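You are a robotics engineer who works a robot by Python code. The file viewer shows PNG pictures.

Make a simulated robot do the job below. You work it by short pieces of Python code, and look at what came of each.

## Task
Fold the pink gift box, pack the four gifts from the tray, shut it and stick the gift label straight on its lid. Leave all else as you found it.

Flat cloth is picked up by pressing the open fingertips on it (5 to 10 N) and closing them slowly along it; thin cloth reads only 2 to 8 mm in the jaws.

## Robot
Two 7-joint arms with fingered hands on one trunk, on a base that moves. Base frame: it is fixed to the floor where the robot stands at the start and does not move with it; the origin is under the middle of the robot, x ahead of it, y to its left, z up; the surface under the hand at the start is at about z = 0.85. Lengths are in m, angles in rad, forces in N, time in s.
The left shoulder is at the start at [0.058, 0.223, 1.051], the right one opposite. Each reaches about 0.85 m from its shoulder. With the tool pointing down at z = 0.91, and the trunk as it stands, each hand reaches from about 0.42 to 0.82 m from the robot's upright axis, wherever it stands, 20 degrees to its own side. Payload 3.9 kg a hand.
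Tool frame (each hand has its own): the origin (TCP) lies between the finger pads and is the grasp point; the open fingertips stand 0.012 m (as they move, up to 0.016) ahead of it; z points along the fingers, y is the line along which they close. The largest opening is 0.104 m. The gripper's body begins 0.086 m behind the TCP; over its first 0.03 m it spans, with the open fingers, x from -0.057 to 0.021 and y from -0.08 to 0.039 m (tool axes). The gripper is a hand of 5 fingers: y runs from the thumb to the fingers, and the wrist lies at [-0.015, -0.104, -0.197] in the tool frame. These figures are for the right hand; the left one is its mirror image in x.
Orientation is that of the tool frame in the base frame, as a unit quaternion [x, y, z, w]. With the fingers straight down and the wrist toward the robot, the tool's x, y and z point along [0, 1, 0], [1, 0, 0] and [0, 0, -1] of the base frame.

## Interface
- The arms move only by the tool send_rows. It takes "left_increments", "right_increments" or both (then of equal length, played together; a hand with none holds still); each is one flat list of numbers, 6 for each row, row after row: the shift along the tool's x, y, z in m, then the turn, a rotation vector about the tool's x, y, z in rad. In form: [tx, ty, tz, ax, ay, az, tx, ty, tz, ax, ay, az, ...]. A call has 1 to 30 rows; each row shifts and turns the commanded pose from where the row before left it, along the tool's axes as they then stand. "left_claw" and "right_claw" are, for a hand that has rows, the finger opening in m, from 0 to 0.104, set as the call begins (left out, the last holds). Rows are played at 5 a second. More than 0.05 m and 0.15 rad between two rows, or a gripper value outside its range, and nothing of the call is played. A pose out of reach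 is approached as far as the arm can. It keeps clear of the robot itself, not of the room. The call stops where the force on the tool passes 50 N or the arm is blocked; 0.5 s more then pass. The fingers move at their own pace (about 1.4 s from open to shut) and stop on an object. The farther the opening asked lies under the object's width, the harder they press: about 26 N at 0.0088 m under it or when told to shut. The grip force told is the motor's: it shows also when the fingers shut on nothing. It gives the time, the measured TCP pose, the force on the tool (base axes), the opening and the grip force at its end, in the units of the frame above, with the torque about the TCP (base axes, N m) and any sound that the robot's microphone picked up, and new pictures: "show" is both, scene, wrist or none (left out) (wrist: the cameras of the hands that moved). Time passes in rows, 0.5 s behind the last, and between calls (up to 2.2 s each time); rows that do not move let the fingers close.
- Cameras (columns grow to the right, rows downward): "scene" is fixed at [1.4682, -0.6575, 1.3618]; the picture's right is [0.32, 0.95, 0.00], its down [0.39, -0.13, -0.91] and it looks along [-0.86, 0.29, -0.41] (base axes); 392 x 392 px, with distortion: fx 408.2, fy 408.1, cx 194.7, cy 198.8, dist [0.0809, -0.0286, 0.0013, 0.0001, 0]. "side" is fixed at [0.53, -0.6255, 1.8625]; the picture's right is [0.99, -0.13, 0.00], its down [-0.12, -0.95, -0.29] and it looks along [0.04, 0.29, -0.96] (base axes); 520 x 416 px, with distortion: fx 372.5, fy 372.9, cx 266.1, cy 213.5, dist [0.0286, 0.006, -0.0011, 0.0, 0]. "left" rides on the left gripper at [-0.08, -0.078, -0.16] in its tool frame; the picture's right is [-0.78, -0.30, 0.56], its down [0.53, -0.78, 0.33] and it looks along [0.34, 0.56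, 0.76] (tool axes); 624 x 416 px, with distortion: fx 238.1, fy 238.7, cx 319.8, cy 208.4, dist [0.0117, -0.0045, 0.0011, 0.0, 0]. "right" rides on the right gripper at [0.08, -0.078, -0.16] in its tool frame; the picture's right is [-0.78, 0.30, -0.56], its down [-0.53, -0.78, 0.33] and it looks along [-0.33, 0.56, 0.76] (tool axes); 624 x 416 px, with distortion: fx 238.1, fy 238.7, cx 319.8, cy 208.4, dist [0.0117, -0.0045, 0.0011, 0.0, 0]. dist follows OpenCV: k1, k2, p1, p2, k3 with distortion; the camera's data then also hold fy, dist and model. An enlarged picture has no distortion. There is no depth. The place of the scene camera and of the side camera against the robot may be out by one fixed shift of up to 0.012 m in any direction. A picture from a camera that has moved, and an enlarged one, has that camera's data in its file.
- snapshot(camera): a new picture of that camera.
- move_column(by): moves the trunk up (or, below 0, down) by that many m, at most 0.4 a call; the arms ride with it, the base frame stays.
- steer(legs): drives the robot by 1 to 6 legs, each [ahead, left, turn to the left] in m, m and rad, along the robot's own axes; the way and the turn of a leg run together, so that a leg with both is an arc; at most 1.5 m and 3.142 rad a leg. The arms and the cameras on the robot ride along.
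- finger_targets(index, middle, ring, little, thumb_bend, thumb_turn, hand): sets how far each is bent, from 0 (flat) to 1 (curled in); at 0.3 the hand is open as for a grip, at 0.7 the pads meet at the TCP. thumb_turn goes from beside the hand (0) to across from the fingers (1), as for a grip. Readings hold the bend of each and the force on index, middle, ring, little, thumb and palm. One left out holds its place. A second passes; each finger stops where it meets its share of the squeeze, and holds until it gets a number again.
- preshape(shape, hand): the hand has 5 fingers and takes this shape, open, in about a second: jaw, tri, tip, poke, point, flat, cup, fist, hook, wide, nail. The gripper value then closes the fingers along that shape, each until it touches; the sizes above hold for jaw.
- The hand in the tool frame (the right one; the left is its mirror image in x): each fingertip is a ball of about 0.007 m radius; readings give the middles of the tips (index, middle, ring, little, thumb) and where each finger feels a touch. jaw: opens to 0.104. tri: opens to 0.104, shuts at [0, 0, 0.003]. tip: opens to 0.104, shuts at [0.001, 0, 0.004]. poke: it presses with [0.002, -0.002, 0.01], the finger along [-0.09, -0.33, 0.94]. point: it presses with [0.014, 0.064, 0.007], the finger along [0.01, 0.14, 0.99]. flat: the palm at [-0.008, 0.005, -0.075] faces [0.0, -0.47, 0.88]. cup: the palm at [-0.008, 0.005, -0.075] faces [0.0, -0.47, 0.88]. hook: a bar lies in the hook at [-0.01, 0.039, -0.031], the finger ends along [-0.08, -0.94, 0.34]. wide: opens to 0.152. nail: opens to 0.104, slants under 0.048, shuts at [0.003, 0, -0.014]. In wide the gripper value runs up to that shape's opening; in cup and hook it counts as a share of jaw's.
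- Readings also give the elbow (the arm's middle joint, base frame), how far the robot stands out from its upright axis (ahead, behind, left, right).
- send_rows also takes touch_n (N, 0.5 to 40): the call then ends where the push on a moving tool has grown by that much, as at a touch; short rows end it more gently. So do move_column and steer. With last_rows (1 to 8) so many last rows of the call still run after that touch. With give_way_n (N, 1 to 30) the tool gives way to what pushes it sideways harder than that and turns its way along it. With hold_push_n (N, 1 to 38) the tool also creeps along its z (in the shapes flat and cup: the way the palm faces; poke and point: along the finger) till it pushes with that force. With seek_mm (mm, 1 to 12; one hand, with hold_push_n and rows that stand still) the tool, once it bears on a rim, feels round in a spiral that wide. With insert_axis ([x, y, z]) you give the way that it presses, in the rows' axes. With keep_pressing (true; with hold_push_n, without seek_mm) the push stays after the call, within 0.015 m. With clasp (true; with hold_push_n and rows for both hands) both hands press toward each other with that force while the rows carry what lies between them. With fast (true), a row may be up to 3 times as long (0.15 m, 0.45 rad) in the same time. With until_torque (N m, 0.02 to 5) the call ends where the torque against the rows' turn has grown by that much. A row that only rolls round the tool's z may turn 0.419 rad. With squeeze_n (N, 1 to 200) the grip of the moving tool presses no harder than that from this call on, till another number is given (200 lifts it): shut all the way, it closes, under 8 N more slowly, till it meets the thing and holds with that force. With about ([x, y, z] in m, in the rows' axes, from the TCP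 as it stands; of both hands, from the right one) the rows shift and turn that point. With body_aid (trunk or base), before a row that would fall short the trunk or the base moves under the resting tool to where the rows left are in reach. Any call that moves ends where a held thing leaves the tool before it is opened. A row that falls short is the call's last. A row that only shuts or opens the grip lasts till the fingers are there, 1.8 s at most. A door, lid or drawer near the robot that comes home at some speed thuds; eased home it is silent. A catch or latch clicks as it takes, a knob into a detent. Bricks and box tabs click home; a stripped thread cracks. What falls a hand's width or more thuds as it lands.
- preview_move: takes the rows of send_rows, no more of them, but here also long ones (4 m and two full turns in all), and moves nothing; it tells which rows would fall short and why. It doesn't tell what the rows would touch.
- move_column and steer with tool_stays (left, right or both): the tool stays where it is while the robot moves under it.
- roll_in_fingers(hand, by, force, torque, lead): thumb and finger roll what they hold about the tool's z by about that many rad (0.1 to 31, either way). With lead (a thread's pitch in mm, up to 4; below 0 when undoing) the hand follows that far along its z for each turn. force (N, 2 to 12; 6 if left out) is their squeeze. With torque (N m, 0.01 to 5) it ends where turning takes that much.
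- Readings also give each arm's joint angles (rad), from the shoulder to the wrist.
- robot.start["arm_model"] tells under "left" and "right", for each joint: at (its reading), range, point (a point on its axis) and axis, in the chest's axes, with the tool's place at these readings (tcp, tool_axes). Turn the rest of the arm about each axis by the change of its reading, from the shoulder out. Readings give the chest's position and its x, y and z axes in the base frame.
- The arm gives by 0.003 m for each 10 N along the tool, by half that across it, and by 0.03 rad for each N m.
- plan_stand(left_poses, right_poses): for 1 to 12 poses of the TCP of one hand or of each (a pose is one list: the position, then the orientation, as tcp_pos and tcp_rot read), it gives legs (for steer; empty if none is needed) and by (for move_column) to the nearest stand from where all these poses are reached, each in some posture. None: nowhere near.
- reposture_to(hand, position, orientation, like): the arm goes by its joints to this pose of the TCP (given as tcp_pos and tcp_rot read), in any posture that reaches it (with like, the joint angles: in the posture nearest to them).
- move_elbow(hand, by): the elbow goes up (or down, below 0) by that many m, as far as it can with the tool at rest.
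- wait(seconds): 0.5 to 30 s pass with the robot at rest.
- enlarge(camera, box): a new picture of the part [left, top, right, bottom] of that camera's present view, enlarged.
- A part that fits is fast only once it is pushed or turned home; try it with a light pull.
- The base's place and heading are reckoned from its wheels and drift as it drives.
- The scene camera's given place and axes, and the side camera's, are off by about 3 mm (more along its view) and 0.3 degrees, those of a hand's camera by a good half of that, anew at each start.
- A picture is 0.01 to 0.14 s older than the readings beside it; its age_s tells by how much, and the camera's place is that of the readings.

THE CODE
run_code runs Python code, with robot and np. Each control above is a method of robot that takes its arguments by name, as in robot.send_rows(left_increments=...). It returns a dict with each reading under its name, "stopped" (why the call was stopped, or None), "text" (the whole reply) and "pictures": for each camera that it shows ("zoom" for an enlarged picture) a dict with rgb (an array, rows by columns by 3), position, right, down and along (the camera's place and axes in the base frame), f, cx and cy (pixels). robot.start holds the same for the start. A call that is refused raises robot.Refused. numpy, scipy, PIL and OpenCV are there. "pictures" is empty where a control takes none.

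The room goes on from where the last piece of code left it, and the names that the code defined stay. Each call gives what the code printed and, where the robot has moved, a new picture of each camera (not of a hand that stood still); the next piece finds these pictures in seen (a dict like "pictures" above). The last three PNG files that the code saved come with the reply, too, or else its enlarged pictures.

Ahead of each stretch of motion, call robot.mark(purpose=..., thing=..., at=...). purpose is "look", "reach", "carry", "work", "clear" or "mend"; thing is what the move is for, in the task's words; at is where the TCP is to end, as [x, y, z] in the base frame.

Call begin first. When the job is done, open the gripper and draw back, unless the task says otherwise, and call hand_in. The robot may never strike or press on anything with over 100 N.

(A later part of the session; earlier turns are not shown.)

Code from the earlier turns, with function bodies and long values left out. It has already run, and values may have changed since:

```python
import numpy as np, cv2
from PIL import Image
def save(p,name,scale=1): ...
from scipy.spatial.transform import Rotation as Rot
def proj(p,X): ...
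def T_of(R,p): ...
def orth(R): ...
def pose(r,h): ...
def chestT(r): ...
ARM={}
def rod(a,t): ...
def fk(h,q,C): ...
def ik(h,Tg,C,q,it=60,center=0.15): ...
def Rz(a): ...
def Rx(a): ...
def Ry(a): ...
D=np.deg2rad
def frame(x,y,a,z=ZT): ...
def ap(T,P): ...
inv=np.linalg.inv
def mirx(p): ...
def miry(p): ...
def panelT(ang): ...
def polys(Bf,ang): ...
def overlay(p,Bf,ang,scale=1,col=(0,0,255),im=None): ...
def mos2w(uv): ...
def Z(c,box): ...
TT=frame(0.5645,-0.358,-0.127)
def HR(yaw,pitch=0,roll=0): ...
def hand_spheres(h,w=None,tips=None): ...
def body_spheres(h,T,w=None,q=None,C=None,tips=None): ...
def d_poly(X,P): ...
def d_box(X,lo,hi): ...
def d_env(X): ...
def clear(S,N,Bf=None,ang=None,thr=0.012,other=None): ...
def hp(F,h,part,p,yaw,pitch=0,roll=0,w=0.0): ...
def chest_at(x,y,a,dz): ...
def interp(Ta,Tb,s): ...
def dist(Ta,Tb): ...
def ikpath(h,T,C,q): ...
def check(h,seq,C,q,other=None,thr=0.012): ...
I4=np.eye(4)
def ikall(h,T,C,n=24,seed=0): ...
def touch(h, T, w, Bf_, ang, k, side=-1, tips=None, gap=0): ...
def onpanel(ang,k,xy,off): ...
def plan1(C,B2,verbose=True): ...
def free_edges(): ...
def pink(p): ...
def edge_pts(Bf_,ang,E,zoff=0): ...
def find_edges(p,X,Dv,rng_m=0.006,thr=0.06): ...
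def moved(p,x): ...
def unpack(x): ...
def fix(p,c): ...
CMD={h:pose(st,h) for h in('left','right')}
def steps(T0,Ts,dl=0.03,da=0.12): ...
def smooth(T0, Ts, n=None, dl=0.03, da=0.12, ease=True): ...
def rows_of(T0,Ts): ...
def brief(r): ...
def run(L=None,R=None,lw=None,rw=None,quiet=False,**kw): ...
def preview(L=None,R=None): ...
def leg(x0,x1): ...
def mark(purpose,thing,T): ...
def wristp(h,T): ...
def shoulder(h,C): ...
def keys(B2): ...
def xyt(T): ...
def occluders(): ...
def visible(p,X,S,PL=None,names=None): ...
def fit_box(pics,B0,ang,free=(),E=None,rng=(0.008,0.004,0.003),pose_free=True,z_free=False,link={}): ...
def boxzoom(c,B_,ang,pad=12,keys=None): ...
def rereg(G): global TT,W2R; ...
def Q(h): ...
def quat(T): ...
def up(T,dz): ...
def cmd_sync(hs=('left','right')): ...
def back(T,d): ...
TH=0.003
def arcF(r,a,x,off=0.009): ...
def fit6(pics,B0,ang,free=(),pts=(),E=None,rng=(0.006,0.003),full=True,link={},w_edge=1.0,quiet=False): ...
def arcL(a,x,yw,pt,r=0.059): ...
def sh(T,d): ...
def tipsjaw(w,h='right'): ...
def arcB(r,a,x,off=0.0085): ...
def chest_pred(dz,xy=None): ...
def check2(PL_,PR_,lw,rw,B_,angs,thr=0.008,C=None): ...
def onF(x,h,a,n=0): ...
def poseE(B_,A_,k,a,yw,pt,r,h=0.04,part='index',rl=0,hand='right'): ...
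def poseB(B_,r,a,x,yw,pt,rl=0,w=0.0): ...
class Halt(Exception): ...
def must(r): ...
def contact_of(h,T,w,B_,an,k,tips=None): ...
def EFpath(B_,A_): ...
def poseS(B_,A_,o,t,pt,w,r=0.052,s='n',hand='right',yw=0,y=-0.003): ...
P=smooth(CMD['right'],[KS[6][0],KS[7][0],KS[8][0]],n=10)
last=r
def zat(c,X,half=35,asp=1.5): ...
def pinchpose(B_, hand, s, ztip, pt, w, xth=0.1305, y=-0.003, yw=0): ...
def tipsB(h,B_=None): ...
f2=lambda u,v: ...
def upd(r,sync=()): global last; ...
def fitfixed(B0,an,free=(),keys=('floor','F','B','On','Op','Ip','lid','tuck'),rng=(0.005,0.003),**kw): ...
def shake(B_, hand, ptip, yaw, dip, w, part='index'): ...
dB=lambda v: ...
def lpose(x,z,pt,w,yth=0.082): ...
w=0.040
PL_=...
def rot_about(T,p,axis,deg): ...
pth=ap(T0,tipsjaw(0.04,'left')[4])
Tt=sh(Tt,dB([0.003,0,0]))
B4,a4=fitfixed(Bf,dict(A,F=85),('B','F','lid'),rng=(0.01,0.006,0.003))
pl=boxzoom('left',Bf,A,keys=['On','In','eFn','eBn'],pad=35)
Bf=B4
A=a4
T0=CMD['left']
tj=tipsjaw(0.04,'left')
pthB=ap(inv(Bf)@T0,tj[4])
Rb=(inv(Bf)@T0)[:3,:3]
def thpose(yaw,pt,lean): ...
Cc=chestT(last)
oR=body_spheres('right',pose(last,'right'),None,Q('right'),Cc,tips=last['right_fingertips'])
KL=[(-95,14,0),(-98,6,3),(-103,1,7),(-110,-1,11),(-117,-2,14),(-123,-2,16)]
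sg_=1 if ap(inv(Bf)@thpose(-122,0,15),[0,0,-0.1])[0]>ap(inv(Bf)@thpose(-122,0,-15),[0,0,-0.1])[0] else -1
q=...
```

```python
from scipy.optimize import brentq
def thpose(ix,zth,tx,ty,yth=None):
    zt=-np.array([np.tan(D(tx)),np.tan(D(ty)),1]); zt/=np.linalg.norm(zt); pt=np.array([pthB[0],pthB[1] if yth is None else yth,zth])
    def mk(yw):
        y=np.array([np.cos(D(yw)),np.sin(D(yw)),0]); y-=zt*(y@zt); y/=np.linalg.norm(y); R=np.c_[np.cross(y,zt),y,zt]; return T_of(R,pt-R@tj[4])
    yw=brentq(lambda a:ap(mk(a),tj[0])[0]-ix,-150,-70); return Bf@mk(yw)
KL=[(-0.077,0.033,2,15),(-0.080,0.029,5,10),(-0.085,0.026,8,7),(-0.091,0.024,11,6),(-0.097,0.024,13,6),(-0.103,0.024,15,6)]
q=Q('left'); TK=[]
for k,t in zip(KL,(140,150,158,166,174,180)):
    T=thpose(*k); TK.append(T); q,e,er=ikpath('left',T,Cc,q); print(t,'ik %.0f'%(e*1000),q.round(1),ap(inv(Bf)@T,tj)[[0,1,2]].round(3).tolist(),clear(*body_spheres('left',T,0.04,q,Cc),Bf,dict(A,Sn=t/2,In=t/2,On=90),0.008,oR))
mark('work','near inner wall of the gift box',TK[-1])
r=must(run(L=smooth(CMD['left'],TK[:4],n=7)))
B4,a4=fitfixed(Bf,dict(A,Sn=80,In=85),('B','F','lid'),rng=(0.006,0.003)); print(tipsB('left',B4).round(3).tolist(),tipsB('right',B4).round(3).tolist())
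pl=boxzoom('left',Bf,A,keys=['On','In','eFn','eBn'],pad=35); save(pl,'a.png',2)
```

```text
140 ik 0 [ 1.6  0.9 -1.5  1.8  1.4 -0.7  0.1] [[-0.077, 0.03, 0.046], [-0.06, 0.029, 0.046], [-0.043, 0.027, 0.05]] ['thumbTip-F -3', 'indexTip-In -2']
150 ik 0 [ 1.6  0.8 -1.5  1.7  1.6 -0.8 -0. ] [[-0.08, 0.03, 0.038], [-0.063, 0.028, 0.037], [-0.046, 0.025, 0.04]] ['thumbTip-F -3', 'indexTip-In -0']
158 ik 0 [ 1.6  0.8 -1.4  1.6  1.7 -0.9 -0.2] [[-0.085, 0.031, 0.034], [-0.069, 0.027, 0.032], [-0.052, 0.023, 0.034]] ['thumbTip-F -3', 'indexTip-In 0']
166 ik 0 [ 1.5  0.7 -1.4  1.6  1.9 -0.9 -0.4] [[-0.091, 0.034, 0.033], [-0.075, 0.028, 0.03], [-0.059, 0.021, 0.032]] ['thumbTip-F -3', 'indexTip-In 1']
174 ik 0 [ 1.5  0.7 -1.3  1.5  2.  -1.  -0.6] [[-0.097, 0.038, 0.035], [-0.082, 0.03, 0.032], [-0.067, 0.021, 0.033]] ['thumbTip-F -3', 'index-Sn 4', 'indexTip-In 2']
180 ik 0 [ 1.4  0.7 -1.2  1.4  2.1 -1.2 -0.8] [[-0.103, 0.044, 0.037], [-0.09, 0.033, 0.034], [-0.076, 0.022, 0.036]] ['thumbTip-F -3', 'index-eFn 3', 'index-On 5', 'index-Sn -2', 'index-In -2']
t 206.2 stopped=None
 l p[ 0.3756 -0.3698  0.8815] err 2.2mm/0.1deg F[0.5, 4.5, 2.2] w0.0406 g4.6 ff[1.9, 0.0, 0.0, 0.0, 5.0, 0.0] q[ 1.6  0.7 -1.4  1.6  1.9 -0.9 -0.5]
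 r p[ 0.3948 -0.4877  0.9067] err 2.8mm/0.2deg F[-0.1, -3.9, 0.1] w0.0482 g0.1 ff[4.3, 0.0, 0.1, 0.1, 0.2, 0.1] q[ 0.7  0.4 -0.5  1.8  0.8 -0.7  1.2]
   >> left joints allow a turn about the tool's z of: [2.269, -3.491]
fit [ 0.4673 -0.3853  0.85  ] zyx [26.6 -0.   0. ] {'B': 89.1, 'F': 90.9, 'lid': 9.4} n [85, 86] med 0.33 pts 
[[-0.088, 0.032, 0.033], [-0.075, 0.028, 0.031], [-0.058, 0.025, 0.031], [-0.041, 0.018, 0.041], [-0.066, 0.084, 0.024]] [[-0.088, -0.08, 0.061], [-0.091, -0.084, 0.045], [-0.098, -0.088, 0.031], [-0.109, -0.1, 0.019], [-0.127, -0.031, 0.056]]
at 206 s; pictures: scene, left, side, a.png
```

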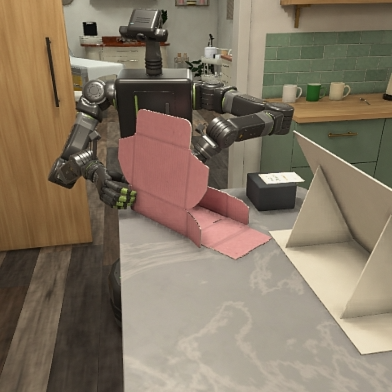

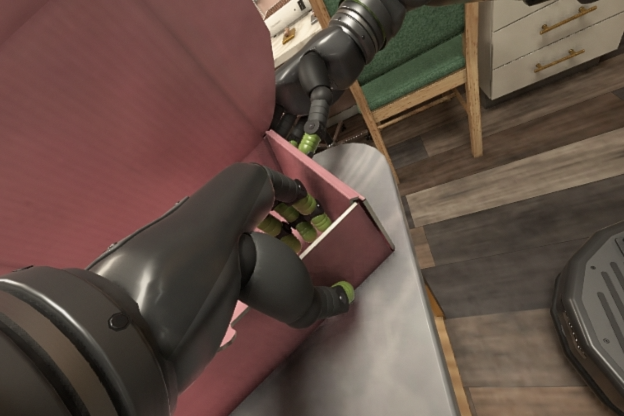

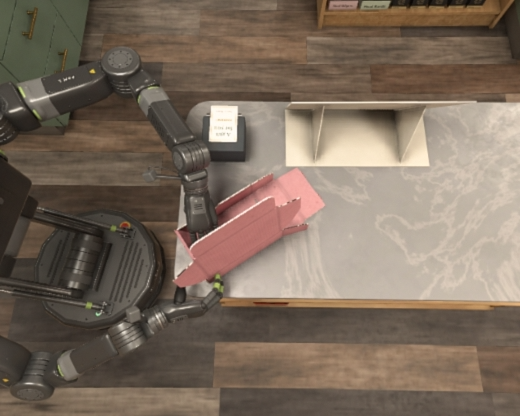

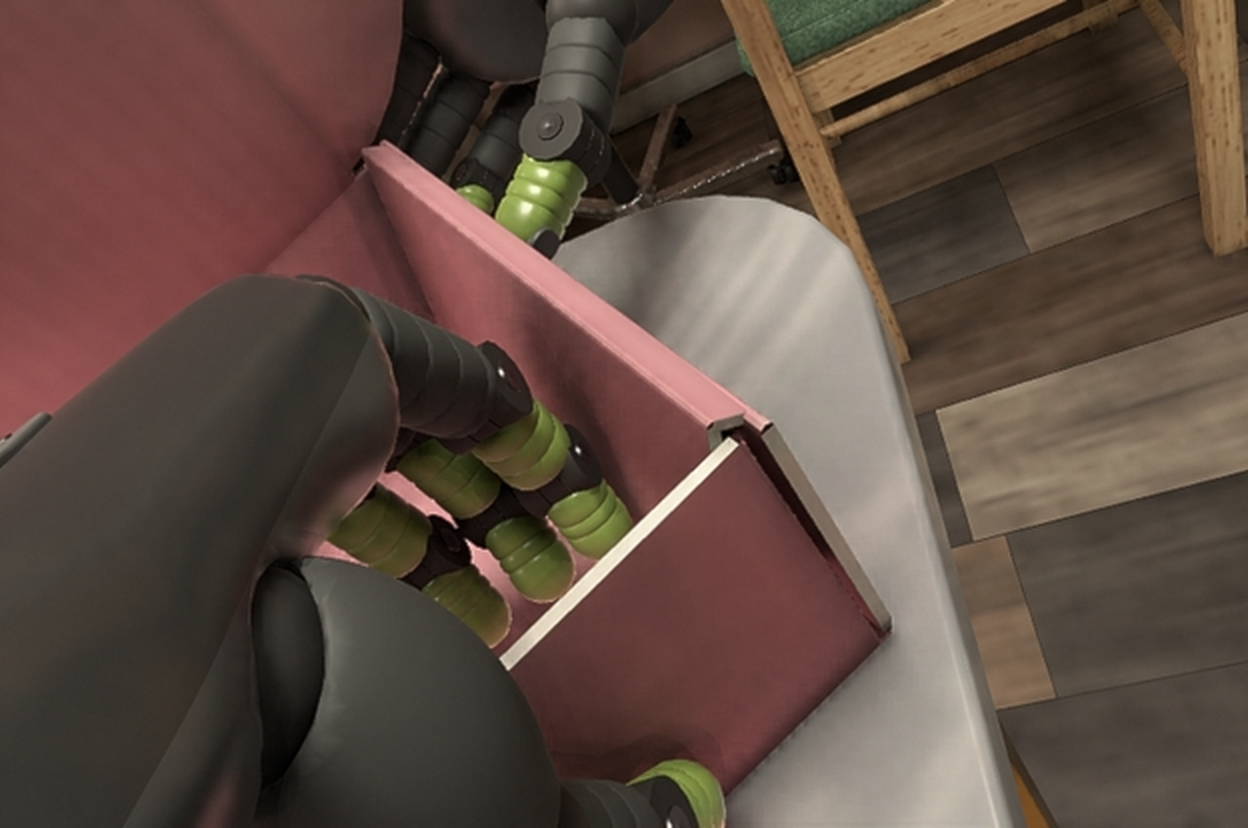

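```python
TK2=[thpose(-0.097,0.022,16,6),thpose(-0.103,0.020,19,6),thpose(-0.107,0.019,21,6)]
q=Q('left')
for T in TK2:
    q,e,er=ikpath('left',T,Cc,q); print('ik %.0f'%(e*1000),q.round(1),ap(inv(Bf)@T,tj)[[0,1,2]].round(3).tolist(),clear(*body_spheres('left',T,0.04,q,Cc),Bf,dict(A,Sn=90,In=90,On=90),0.008,oR))
r=must(run(L=smooth(CMD['left'],TK2,n=6)))
B4,a4=fitfixed(Bf,dict(A,Sn=88,In=88),('B','F','lid'),rng=(0.006,0.003)); print(tipsB('left',B4).round(3).tolist(),tipsB('right',B4).round(3).tolist())
pl=boxzoom('left',Bf,A,keys=['On','In','eFn','eBn'],pad=35); save(pl,'a.png',2)
print(r['left_touch'])
```

```text
ik 0 [ 1.5  0.7 -1.3  1.4  2.1 -1.  -0.7] [[-0.097, 0.039, 0.034], [-0.083, 0.03, 0.031], [-0.068, 0.021, 0.032]] ['thumbTip-F -3', 'index-Sn 6', 'index-In 6']
ik 0 [ 1.4  0.6 -1.2  1.3  2.1 -1.2 -0.9] [[-0.103, 0.045, 0.036], [-0.09, 0.034, 0.032], [-0.077, 0.023, 0.033]] ['thumbTip-F -3', 'index-eFn 4', 'index-On 7', 'index-Sn 0', 'index-In -0']
ik 0 [ 1.4  0.6 -1.2  1.2  2.2 -1.3 -1. ] [[-0.107, 0.05, 0.037], [-0.096, 0.038, 0.033], [-0.084, 0.025, 0.035]] ['thumbTip-F -3', 'index-eFn 0', 'index-On 3', 'index-Sn -4', 'index-In -4']
t 208.0 stopped=None
 l p[ 0.3657 -0.3663  0.8801] err 2.1mm/0.5deg F[2.9, 4.4, 2.6] w0.0398 g0.7 ff[5.5, 0.0, 0.0, 0.0, 4.6, 0.0] q[ 1.4  0.6 -1.3  1.2  2.3 -1.3 -1.1]
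 r p[ 0.3954 -0.4865  0.9089] err 2.3mm/0.2deg F[-0.3, -4.9, 1.0] w0.0485 g0.0 ff[3.4, 0.1, 0.0, 0.0, 0.7, 0.1] q[ 0.7  0.4 -0.5  1.8  0.8 -0.7  1.2]
   >> left joints allow a turn about the tool's z of: [1.047, -4.014]
fit [ 0.4638 -0.3862  0.85  ] zyx [27.7 -0.   0. ] {'B': 90.3, 'F': 90.1, 'lid': 8.5} n [81, 86] med 0.55 pts 
[[-0.099, 0.051, 0.036], [-0.089, 0.037, 0.034], [-0.076, 0.029, 0.032], [-0.061, 0.017, 0.041], [-0.062, 0.086, 0.018]] [[-0.084, -0.079, 0.063], [-0.088, -0.082, 0.047], [-0.095, -0.086, 0.033], [-0.107, -0.099, 0.021], [-0.123, -0.029, 0.058]]
[[-0.0108, 0.0382, -0.0077], None, None, None, [-0.0005, -0.026, 0.0034]]
at 208 s; pictures: scene, left, side, a.png
```

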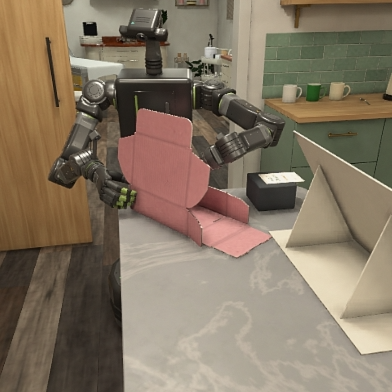

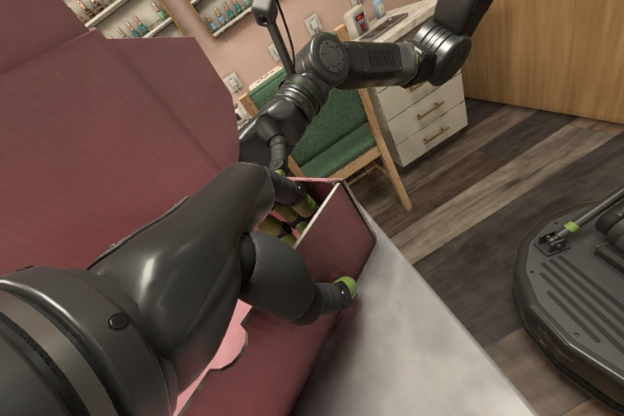

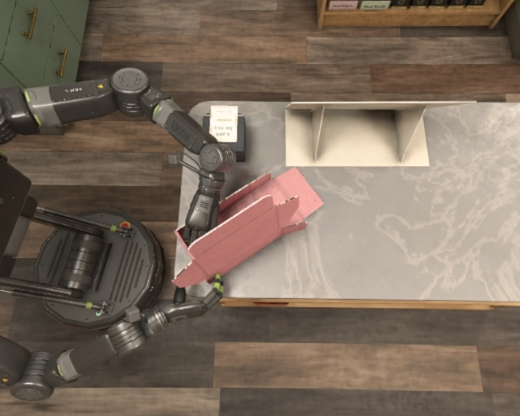

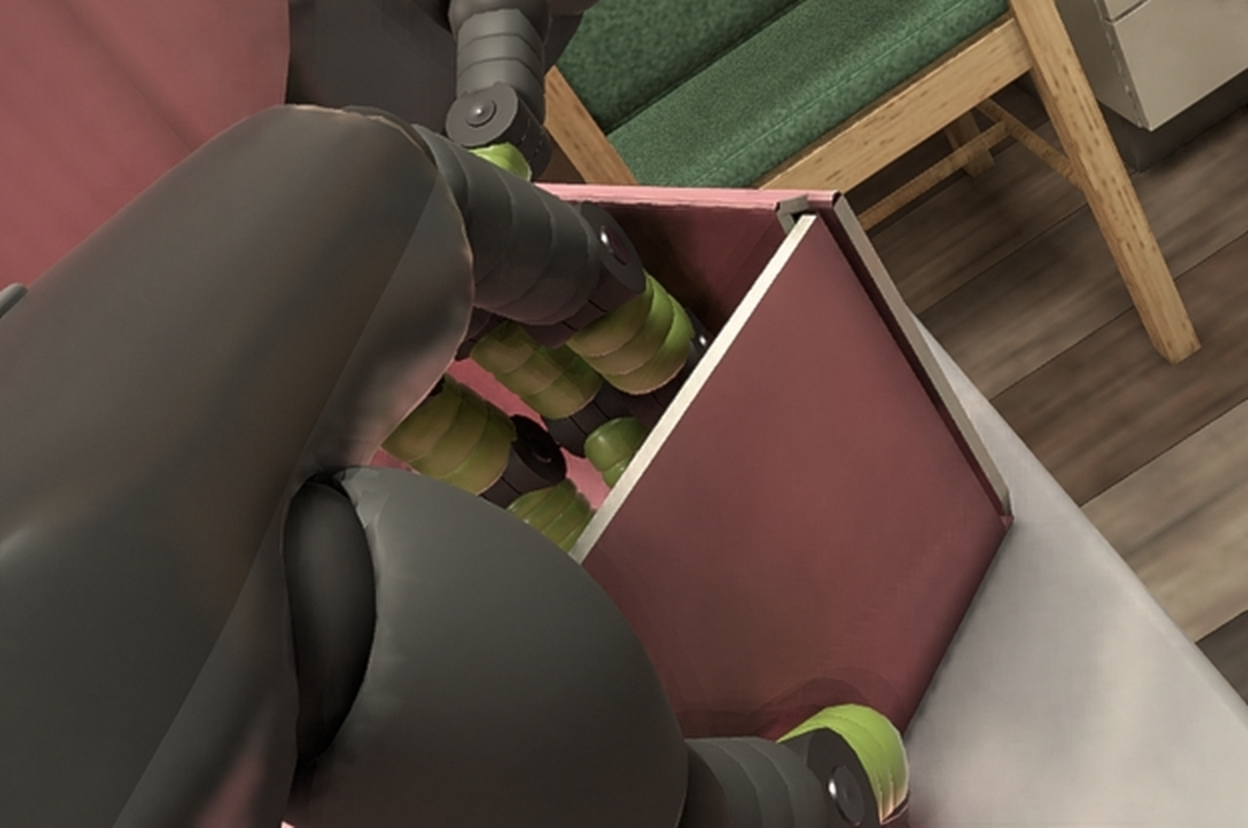

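```python
An=dict(a4,Sn=75,In=100,On=90)
pl=boxzoom('left',B4,An,keys=['On','F'],pad=15); pr=boxzoom('right',B4,An,keys=['On','F','B'],pad=15)
B5,a5=fit6([pl,pr,boxzoom('side',B4,An,pad=5),boxzoom('scene',B4,An,pad=5)],B4,An,free=('B','F','On','lid'),full=True,rng=(0.005,0.003))
print(ap(inv(B5)@pose(last,'left'),last['left_touch'][0]).round(4),ap(inv(B5)@pose(last,'left'),last['left_touch'][4]).round(4),[ap(inv(B5)@pose(last,'right'),t).round(4) for t in last['right_touch'] if t is not None])
p=zat('left',ap(B5,[-0.115,0.075,0.07]),22); save(p,'a.png',2); Image.fromarray(overlay(pr,B5,a5,2)).save('b.png')
p=zat('side',ap(B5,[-0.11,0.05,0.04]),25); save(p,'c.png',2)
```

```text
fit [ 0.4641 -0.3858  0.8504] zyx [27.6 -0.1 -0.5] {'B': 89.3, 'F': 90.5, 'On': 89.7, 'lid': 9.1} n [6, 21, 79, 93] med 0.48 pts 
[-0.1077  0.0456  0.0521] [-0.0624  0.0802  0.0189] [array([-0.0855, -0.0747,  0.0629]), array([-0.117 , -0.0302,  0.0571])]
at 208 s; pictures: a.png, b.png, c.png
```

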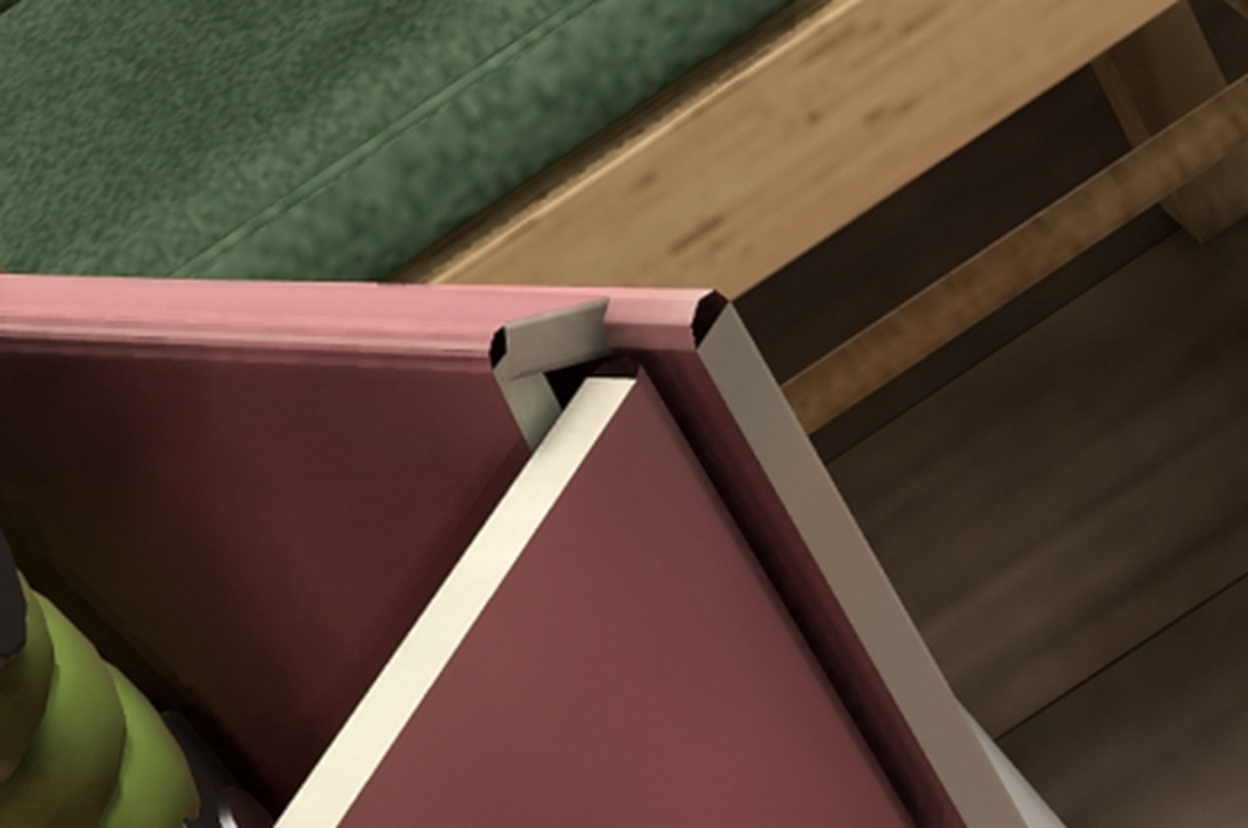

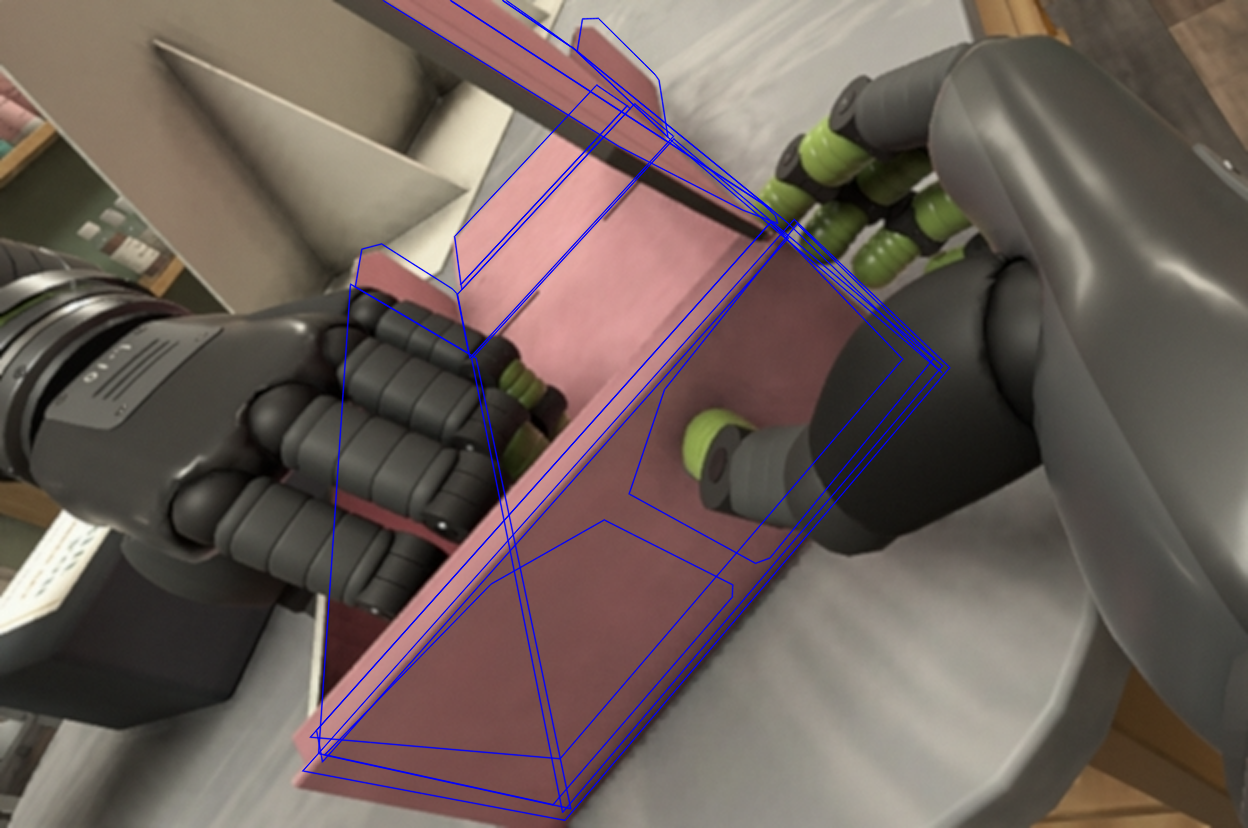

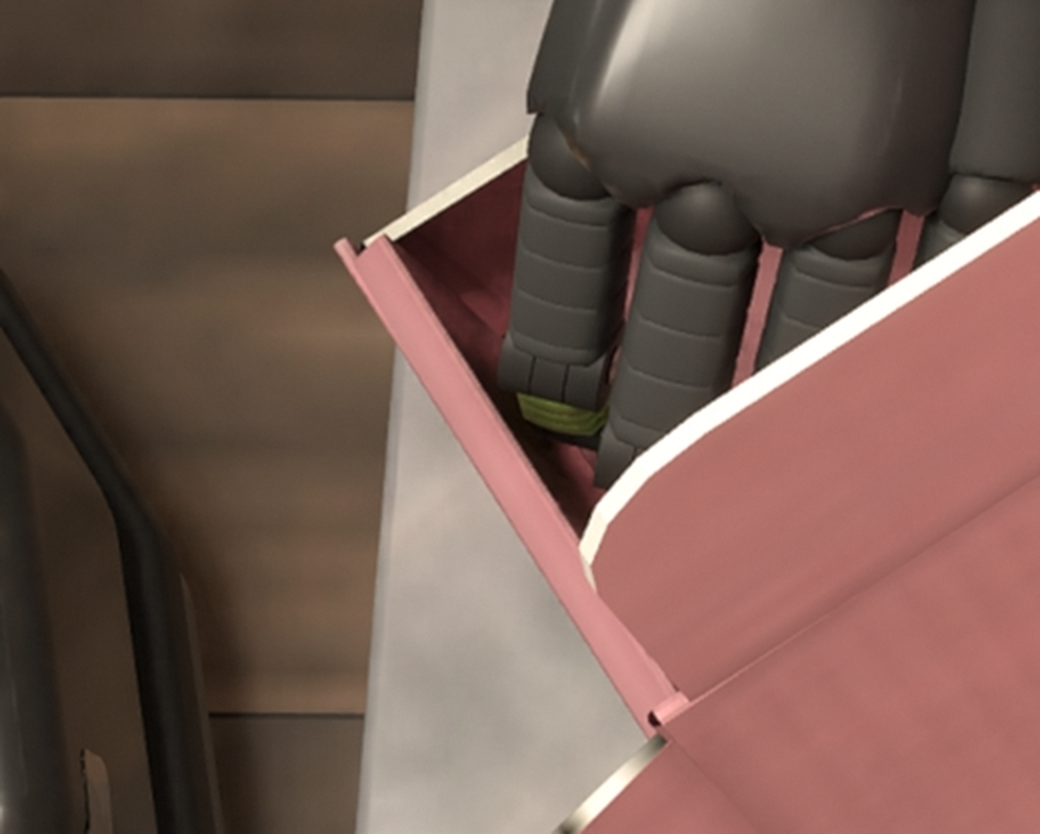

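```python
p=zat('left',ap(B5,[-0.115,0.075,0.07]),22)
def ln(an_,k,a,b,off):
    uv=proj(p,np.array([ap(B5,onpanel(an_,k,xy,off)) for xy in(a,b)]))*2; return uv.round(0).tolist(),round(float((uv[1,0]-uv[0,0])/(uv[1,1]-uv[0,1])),3)
for o in (88,90,92):
    print('On',o,ln(dict(a5,On=o),'On',(-0.1929,0.0783),(-0.16,0.0783),-TH))
print('F corner',ln(a5,'F',(-0.1162,0.1505),(-0.1162,0.12),-TH))
for t in (165,170,175,180):
    print('In',t,ln(dict(a5,On=90,Sn=85,In=t-85),'In',(-0.2,0.0742),(-0.21,0.0738),-TH))
for s in (65,75,85,95):
    uv=proj(p,np.array([ap(B5,onpanel(dict(a5,On=90,Sn=s),'Sn',xy,-TH)) for xy in((-0.1929,0.0742),(-0.2,0.0742))]))*2; print('Sn',s,(uv[1]-uv[0]).round(0))
print('seen strip',np.array([505,328])-np.array([607,298]))
```

```text
On 88 ([[734.0, 172.0], [1035.0, 769.0]], 0.504)
On 90 ([[701.0, 216.0], [1019.0, 792.0]], 0.552)
On 92 ([[669.0, 263.0], [1004.0, 817.0]], 0.604)
F corner ([[658.0, 307.0], [966.0, 840.0]], 0.579)
In 165 ([[480.0, 377.0], [549.0, 604.0]], 0.304)
In 170 ([[481.0, 380.0], [563.0, 594.0]], 0.381)
In 175 ([[482.0, 383.0], [576.0, 583.0]], 0.468)
In 180 ([[484.0, 386.0], [588.0, 570.0]], 0.567)
Sn 65 [-116.   57.]
Sn 75 [-109.   88.]
Sn 85 [-97. 116.]
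Sn 95 [-83. 140.]
seen strip [-102   30]
at 208 s; pictures: 549_zoom.png
```

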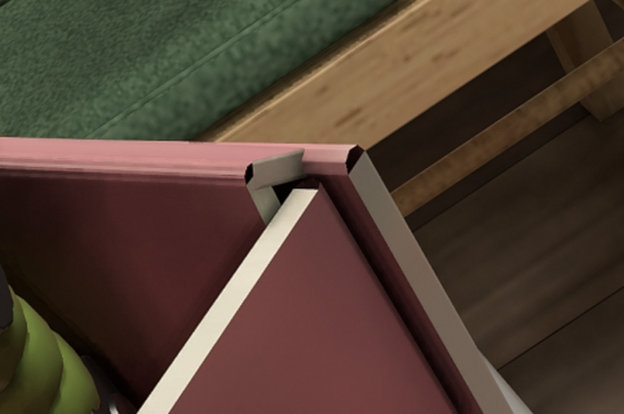

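```python
print(np.round(ARM['left']['lim'],2).tolist())
Cc=chestT(last); q=Q('left')
TK3=[thpose(-0.108,0.0145,21,5,pthB[1]-0.0005),thpose(-0.111,0.0115,21,4,pthB[1]-0.001),thpose(-0.114,0.0105,21,3,pthB[1]-0.0015)]
for T in TK3:
    q,e,er=ikpath('left',T,Cc,q); print('ik %.0f'%(e*1000),q.round(2),ap(inv(B5)@T,tj).round(3).tolist(),clear(*body_spheres('left',T,0.04,q,Cc),B5,dict(a5,Sn=90,In=90,On=90),0.006))
P=smooth(CMD['left'],TK3,n=6); preview(L=P)
Rp=sh(CMD['right'],B5[:3,:3]@np.array([0.002,0,0]))
r=must(run(L=P,R=[interp(CMD['right'],Rp,(i+1)/6) for i in range(6)]))
B4,a4=fitfixed(B5,dict(a5,Sn=75,In=100),('B','F','lid'),rng=(0.006,0.003)); print(tipsB('left',B4).round(3).tolist(),tipsB('right',B4).round(3).tolist())
p=zat('left',ap(B4,[-0.115,0.075,0.07]),22); save(p,'a.png',2)
print([ap(inv(B4)@pose(last,'left'),t).round(4) for t in last['left_touch'] if t is not None])
```

```text
[[-1.15, 2.97], [-0.4, 2.57], [-2.57, 2.57], [0.3, 2.51], [-2.86, 2.86], [-2.01, 2.01], [-3.0, 3.0]]
Traceback (most recent call last):
  File "code104", line 3, in <module>
    TK3=[thpose(-0.108,0.0145,21,5,pthB[1]-0.0005),thpose(-0.111,0.0115,21,4,pthB[1]-0.001),thpose(-0.114,0.0105,21,3,pthB[1]-0.0015)]
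                                                                                            ~~~~~~^^^^^^^^^^^^^^^^^^^^^^^^^^^^^^^^^^^
  File "code100", line 6, in thpose
    yw=brentq(lambda a:ap(mk(a),tj[0])[0]-ix,-150,-70); return Bf@mk(yw)
ValueError: f(a) and f(b) must have different signs
at 208 s; pictures: none, as the robot has not moved
```

```python
T0=CMD['left']; w=0.054; tj2=tipsjaw(w,'left'); pth=ap(T0,tj[4])
def keepthumb(R,p): return T_of(R,p-R@tj2[4])
Rn=Rot.from_rotvec(B5[:3,0]*D(2.5)).as_matrix()@T0[:3,:3]
if (Rn@tj2[0])[2]>(T0[:3,:3]@tj2[0])[2]: Rn=Rot.from_rotvec(-B5[:3,0]*D(2.5)).as_matrix()@T0[:3,:3]
Ta=keepthumb(T0[:3,:3],pth+[0,0,-0.002]); Tb_=keepthumb(Rn,pth+B5[:3,:3]@np.array([0,-0.001,-0.008]))
P=[Ta,interp(Ta,Tb_,0.4),interp(Ta,Tb_,0.75),Tb_]; q=Q('left')
for T in P:
    q,e,er=ikpath('left',T,Cc,q); print('ik %.0f'%(e*1000),q.round(2),ap(inv(B5)@T,tj2)[[0,1,4]].round(3).tolist(),clear(*body_spheres('left',T,w,q,Cc),B5,dict(a5,Sn=90,In=90,On=90),0.004))
Rp=sh(CMD['right'],B5[:3,:3]@np.array([0.0015,0,0]))
r=must(run(L=P,R=[interp(CMD['right'],Rp,(i+1)/4) for i in range(4)],lw=w))
B4,a4=fitfixed(B5,dict(a5,Sn=75,In=100),('B','F','lid'),rng=(0.006,0.003)); print(tipsB('left',B4).round(3).tolist(),tipsB('right',B4).round(3).tolist())
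p=zat('left',ap(B4,[-0.115,0.075,0.07]),22); save(p,'a.png',2)
print([ap(inv(B4)@pose(last,'left'),t).round(4) for t in last['left_touch'] if t is not None])
```

```text
ik 0 [ 1.42  0.58 -1.22  1.23  2.21 -1.28 -1.04] [[-0.113, 0.04, 0.04], [-0.102, 0.028, 0.036], [-0.062, 0.082, 0.018]] ['thumb-F -7', 'indexTip-eFn -5', 'indexTip-On -3', 'index-Sn -6', 'index-In -9']
ik 0 [ 1.4   0.57 -1.19  1.22  2.17 -1.31 -1.02] [[-0.113, 0.039, 0.037], [-0.102, 0.027, 0.033], [-0.062, 0.082, 0.015]] ['thumb-F -8', 'indexTip-eFn -5', 'indexTip-On -3', 'index-Sn -7', 'index-In -9']
ik 0 [ 1.39  0.55 -1.16  1.2   2.14 -1.33 -1.01] [[-0.113, 0.039, 0.034], [-0.102, 0.026, 0.03], [-0.062, 0.081, 0.013]] ['thumbTip-floor 3', 'thumb-F -9', 'indexTip-eFn -5', 'indexTip-On -3', 'index-Sn -5', 'index-In -9']
ik 0 [ 1.37  0.54 -1.13  1.2   2.12 -1.35 -0.99] [[-0.113, 0.038, 0.032], [-0.102, 0.026, 0.028], [-0.062, 0.081, 0.012]] ['thumbTip-table 4', 'thumbTip-floor 2', 'thumb-F -10', 'indexTip-eFn -5', 'indexTip-On -3', 'index-Sn -4', 'index-In -9']
t 209.2 stopped=None
 l p[ 0.3663 -0.3722  0.8757] err 4.7mm/0.8deg F[3.4, 10.9, 4.8] w0.0528 g0.0 ff[11.9, 0.0, 0.1, 0.1, 4.6, 0.1] q[ 1.4  0.6 -1.3  1.2  2.2 -1.3 -1. ]
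 r p[ 0.3945 -0.4879  0.9076] err 4.3mm/0.3deg F[-1.5, -10.2, 0.7] w0.0487 g0.1 ff[3.0, 0.2, 0.1, 0.0, 6.7, 0.1] q[ 0.7  0.4 -0.5  1.8  0.9 -0.7  1.2]
   >> left joints allow a turn about the tool's z of: [0.873, -3.84]
   >> right joints allow a turn about the tool's z of: [2.618, -0.349]
fit [ 0.4606 -0.3844  0.8503] zyx [30.6 -0.1 -0.5] {'B': 87.7, 'F': 90.8, 'lid': 10.7} n [70, 82] med 0.39 pts 
[[-0.101, 0.043, 0.033], [-0.093, 0.027, 0.03], [-0.082, 0.016, 0.03], [-0.07, 0.002, 0.039], [-0.053, 0.084, 0.013]] [[-0.088, -0.08, 0.061], [-0.092, -0.082, 0.045], [-0.099, -0.085, 0.03], [-0.111, -0.097, 0.019], [-0.125, -0.027, 0.056]]
[array([-0.1087,  0.0394,  0.0487]), array([-0.0518,  0.0778,  0.0129])]
at 209 s; pictures: scene, left, side, a.png
```

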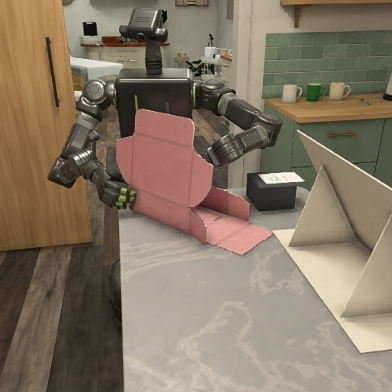

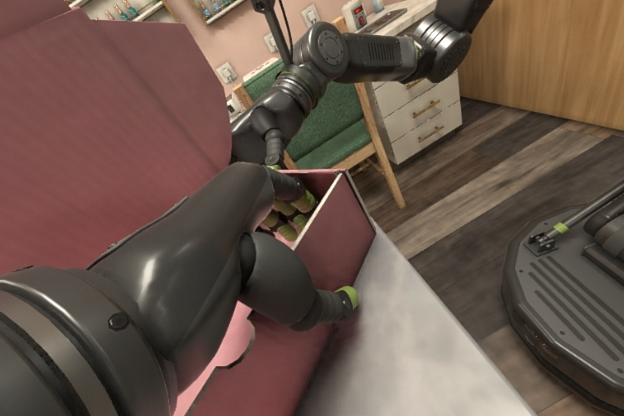

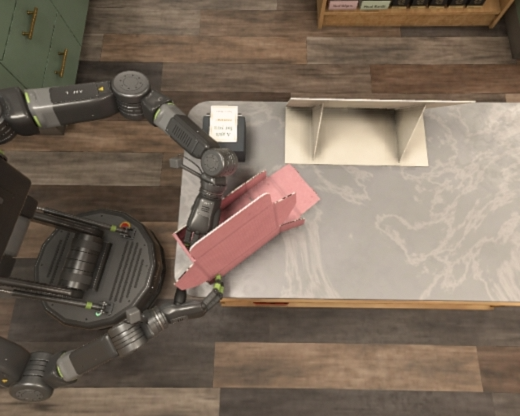

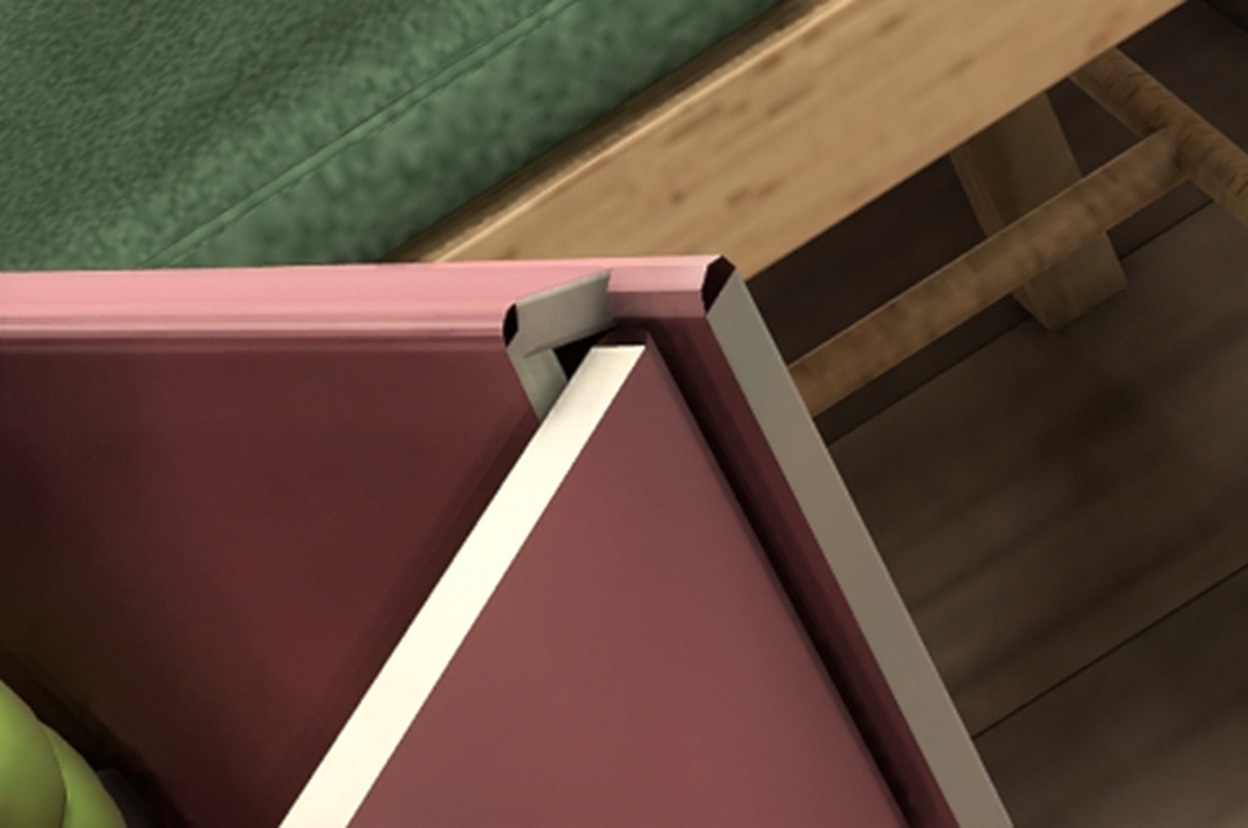

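```python
p=fix(robot.snapshot(camera='side')['pictures']['side'],'side'); p0=robot.start['pictures']['side']
a=cv2.resize(p0['rgb'][85:215,255:490],None,fx=5,fy=5,interpolation=cv2.INTER_CUBIC); b=cv2.resize(p['rgb'][85:215,255:490],None,fx=5,fy=5,interpolation=cv2.INTER_CUBIC)
Image.fromarray(np.vstack([a,b])).save('a.png')
save(zat('side',ap(B4,[0.27,0.07,0]),25),'b.png',1)
print(xyt(inv(TT)@B4), ap(inv(TT)@B4,[0.2707,0.0712,0]))
```

```text
[-0.09984384 -0.03918015  0.66306259] [0.06967404 0.18355648 0.00023816]
at 209 s; pictures: a.png, b.png
```

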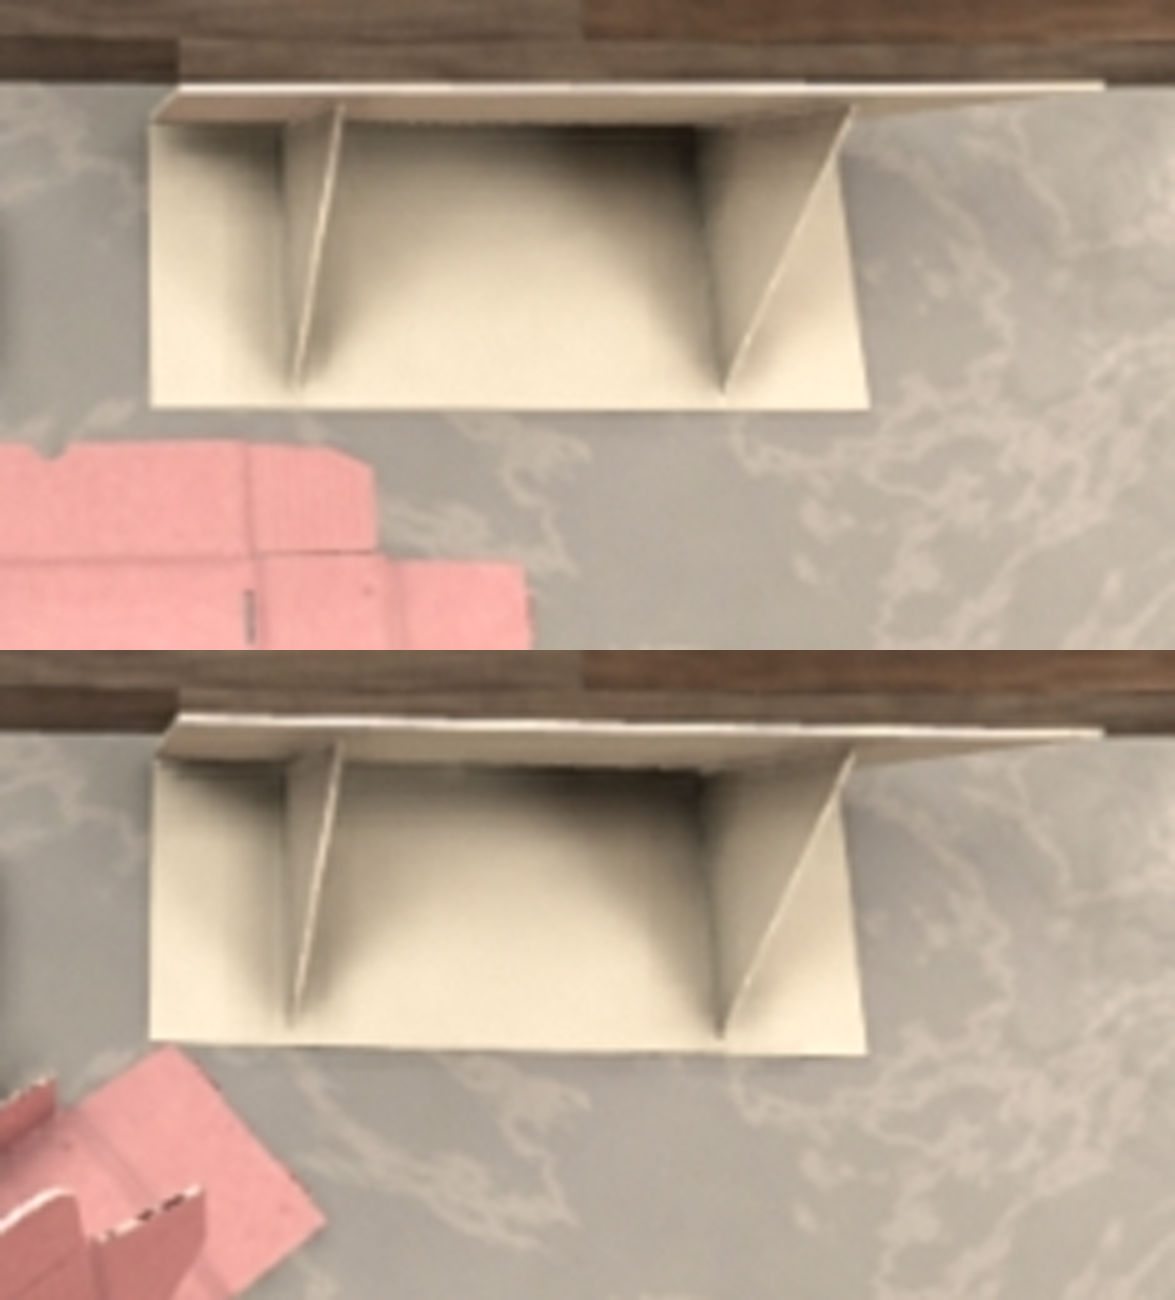

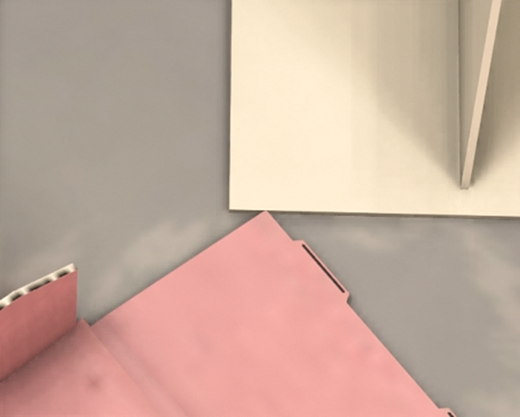

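```python
Bf=B4; A=dict(a4,Sn=60,In=116,On=90)
T0=CMD['left']; pth=ap(T0,tj2[4]); w=0.045; tj3=tipsjaw(w,'left')
Ta=T_of(T0[:3,:3],pth+dB([0,-0.001,0])-T0[:3,:3]@tj3[4])
r=must(run(L=[Ta,Ta],lw=w)); print(tipsB('left').round(3).tolist(),last['right_bend'])
robot.mark(purpose='work',thing='top of the near side wall of the gift box',at=[float(v) for v in last['right_tcp_pos']])
r=robot.finger_targets(hand='right',thumb_turn=0.62,thumb_bend=0.44); upd(r); brief(r); print(last['right_bend'],last['right_fingertips'])
B4,a4=fitfixed(Bf,A,('B','F','lid'),rng=(0.008,0.003)); print(tipsB('left',B4).round(3).tolist(),tipsB('right',B4).round(3).tolist())
save(boxzoom('right',B4,A,keys=['On','In'],pad=45),'a.png',2)
```

```text
t 210.2 stopped=None
 l p[ 0.365  -0.3689  0.8702] err 2.7mm/0.2deg F[0.5, 10.3, 0.3] w0.0330 g4.9 ff[0.7, 0.5, 0.0, 0.1, 8.0, 0.0] q[ 1.4  0.6 -1.3  1.2  2.2 -1.3 -1. ]
 r p[ 0.3964 -0.4915  0.909 ] err 7.4mm/0.3deg F[-0.2, -11.7, 3.1] w0.0514 g4.8 ff[4.4, 2.1, 0.8, 0.1, 7.6, 0.0] q[ 0.7  0.4 -0.5  1.8  0.9 -0.7  1.2]
   >> left joints allow a turn about the tool's z of: [0.873, -3.84]
[[-0.088, 0.055, 0.025], [-0.085, 0.038, 0.023], [-0.073, 0.027, 0.021], [-0.061, 0.014, 0.029], [-0.062, 0.081, 0.013]] [0.49, 0.5, 0.53, 0.54, 0.5, 1.0]
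t 211.6 stopped=None
 l p[ 0.365  -0.3716  0.8705] err 2.2mm/0.1deg F[-2.0, 4.3, 3.1] w0.0384 g0.6 ff[1.4, 0.0, 0.0, 0.0, 4.2, 0.0] q[ 1.4  0.6 -1.3  1.2  2.2 -1.3 -1. ]
 r p[ 0.396  -0.4888  0.9069] err 4.6mm/0.3deg F[0.3, -6.7, 1.6] w0.0703 g3.2 ff[2.8, 2.0, 1.2, 0.1, 0.0, 0.1] q[ 0.7  0.4 -0.5  1.8  0.8 -0.7  1.2]
[0.48, 0.5, 0.53, 0.54, 0.46, 0.74] [[0.0075, 0.0362, 0.0043], [-0.0111, 0.0343, 0.0035], [-0.0283, 0.0305, -0.0002], [-0.0414, 0.0303, -0.0119], [0.0426, -0.0422, -0.0023]]
fit [ 0.4602 -0.3857  0.8503] zyx [32.2 -0.1 -0.5] {'B': 89.5, 'F': 90.0, 'lid': 8.9} n [77, 80] med 0.38 pts 
[[-0.092, 0.054, 0.025], [-0.088, 0.037, 0.023], [-0.072, 0.029, 0.021], [-0.06, 0.015, 0.03], [-0.055, 0.085, 0.01]] [[-0.086, -0.082, 0.062], [-0.092, -0.083, 0.044], [-0.101, -0.084, 0.029], [-0.114, -0.091, 0.02], [-0.122, -0.013, 0.098]]
at 212 s; pictures: scene, right, left, side, a.png
```

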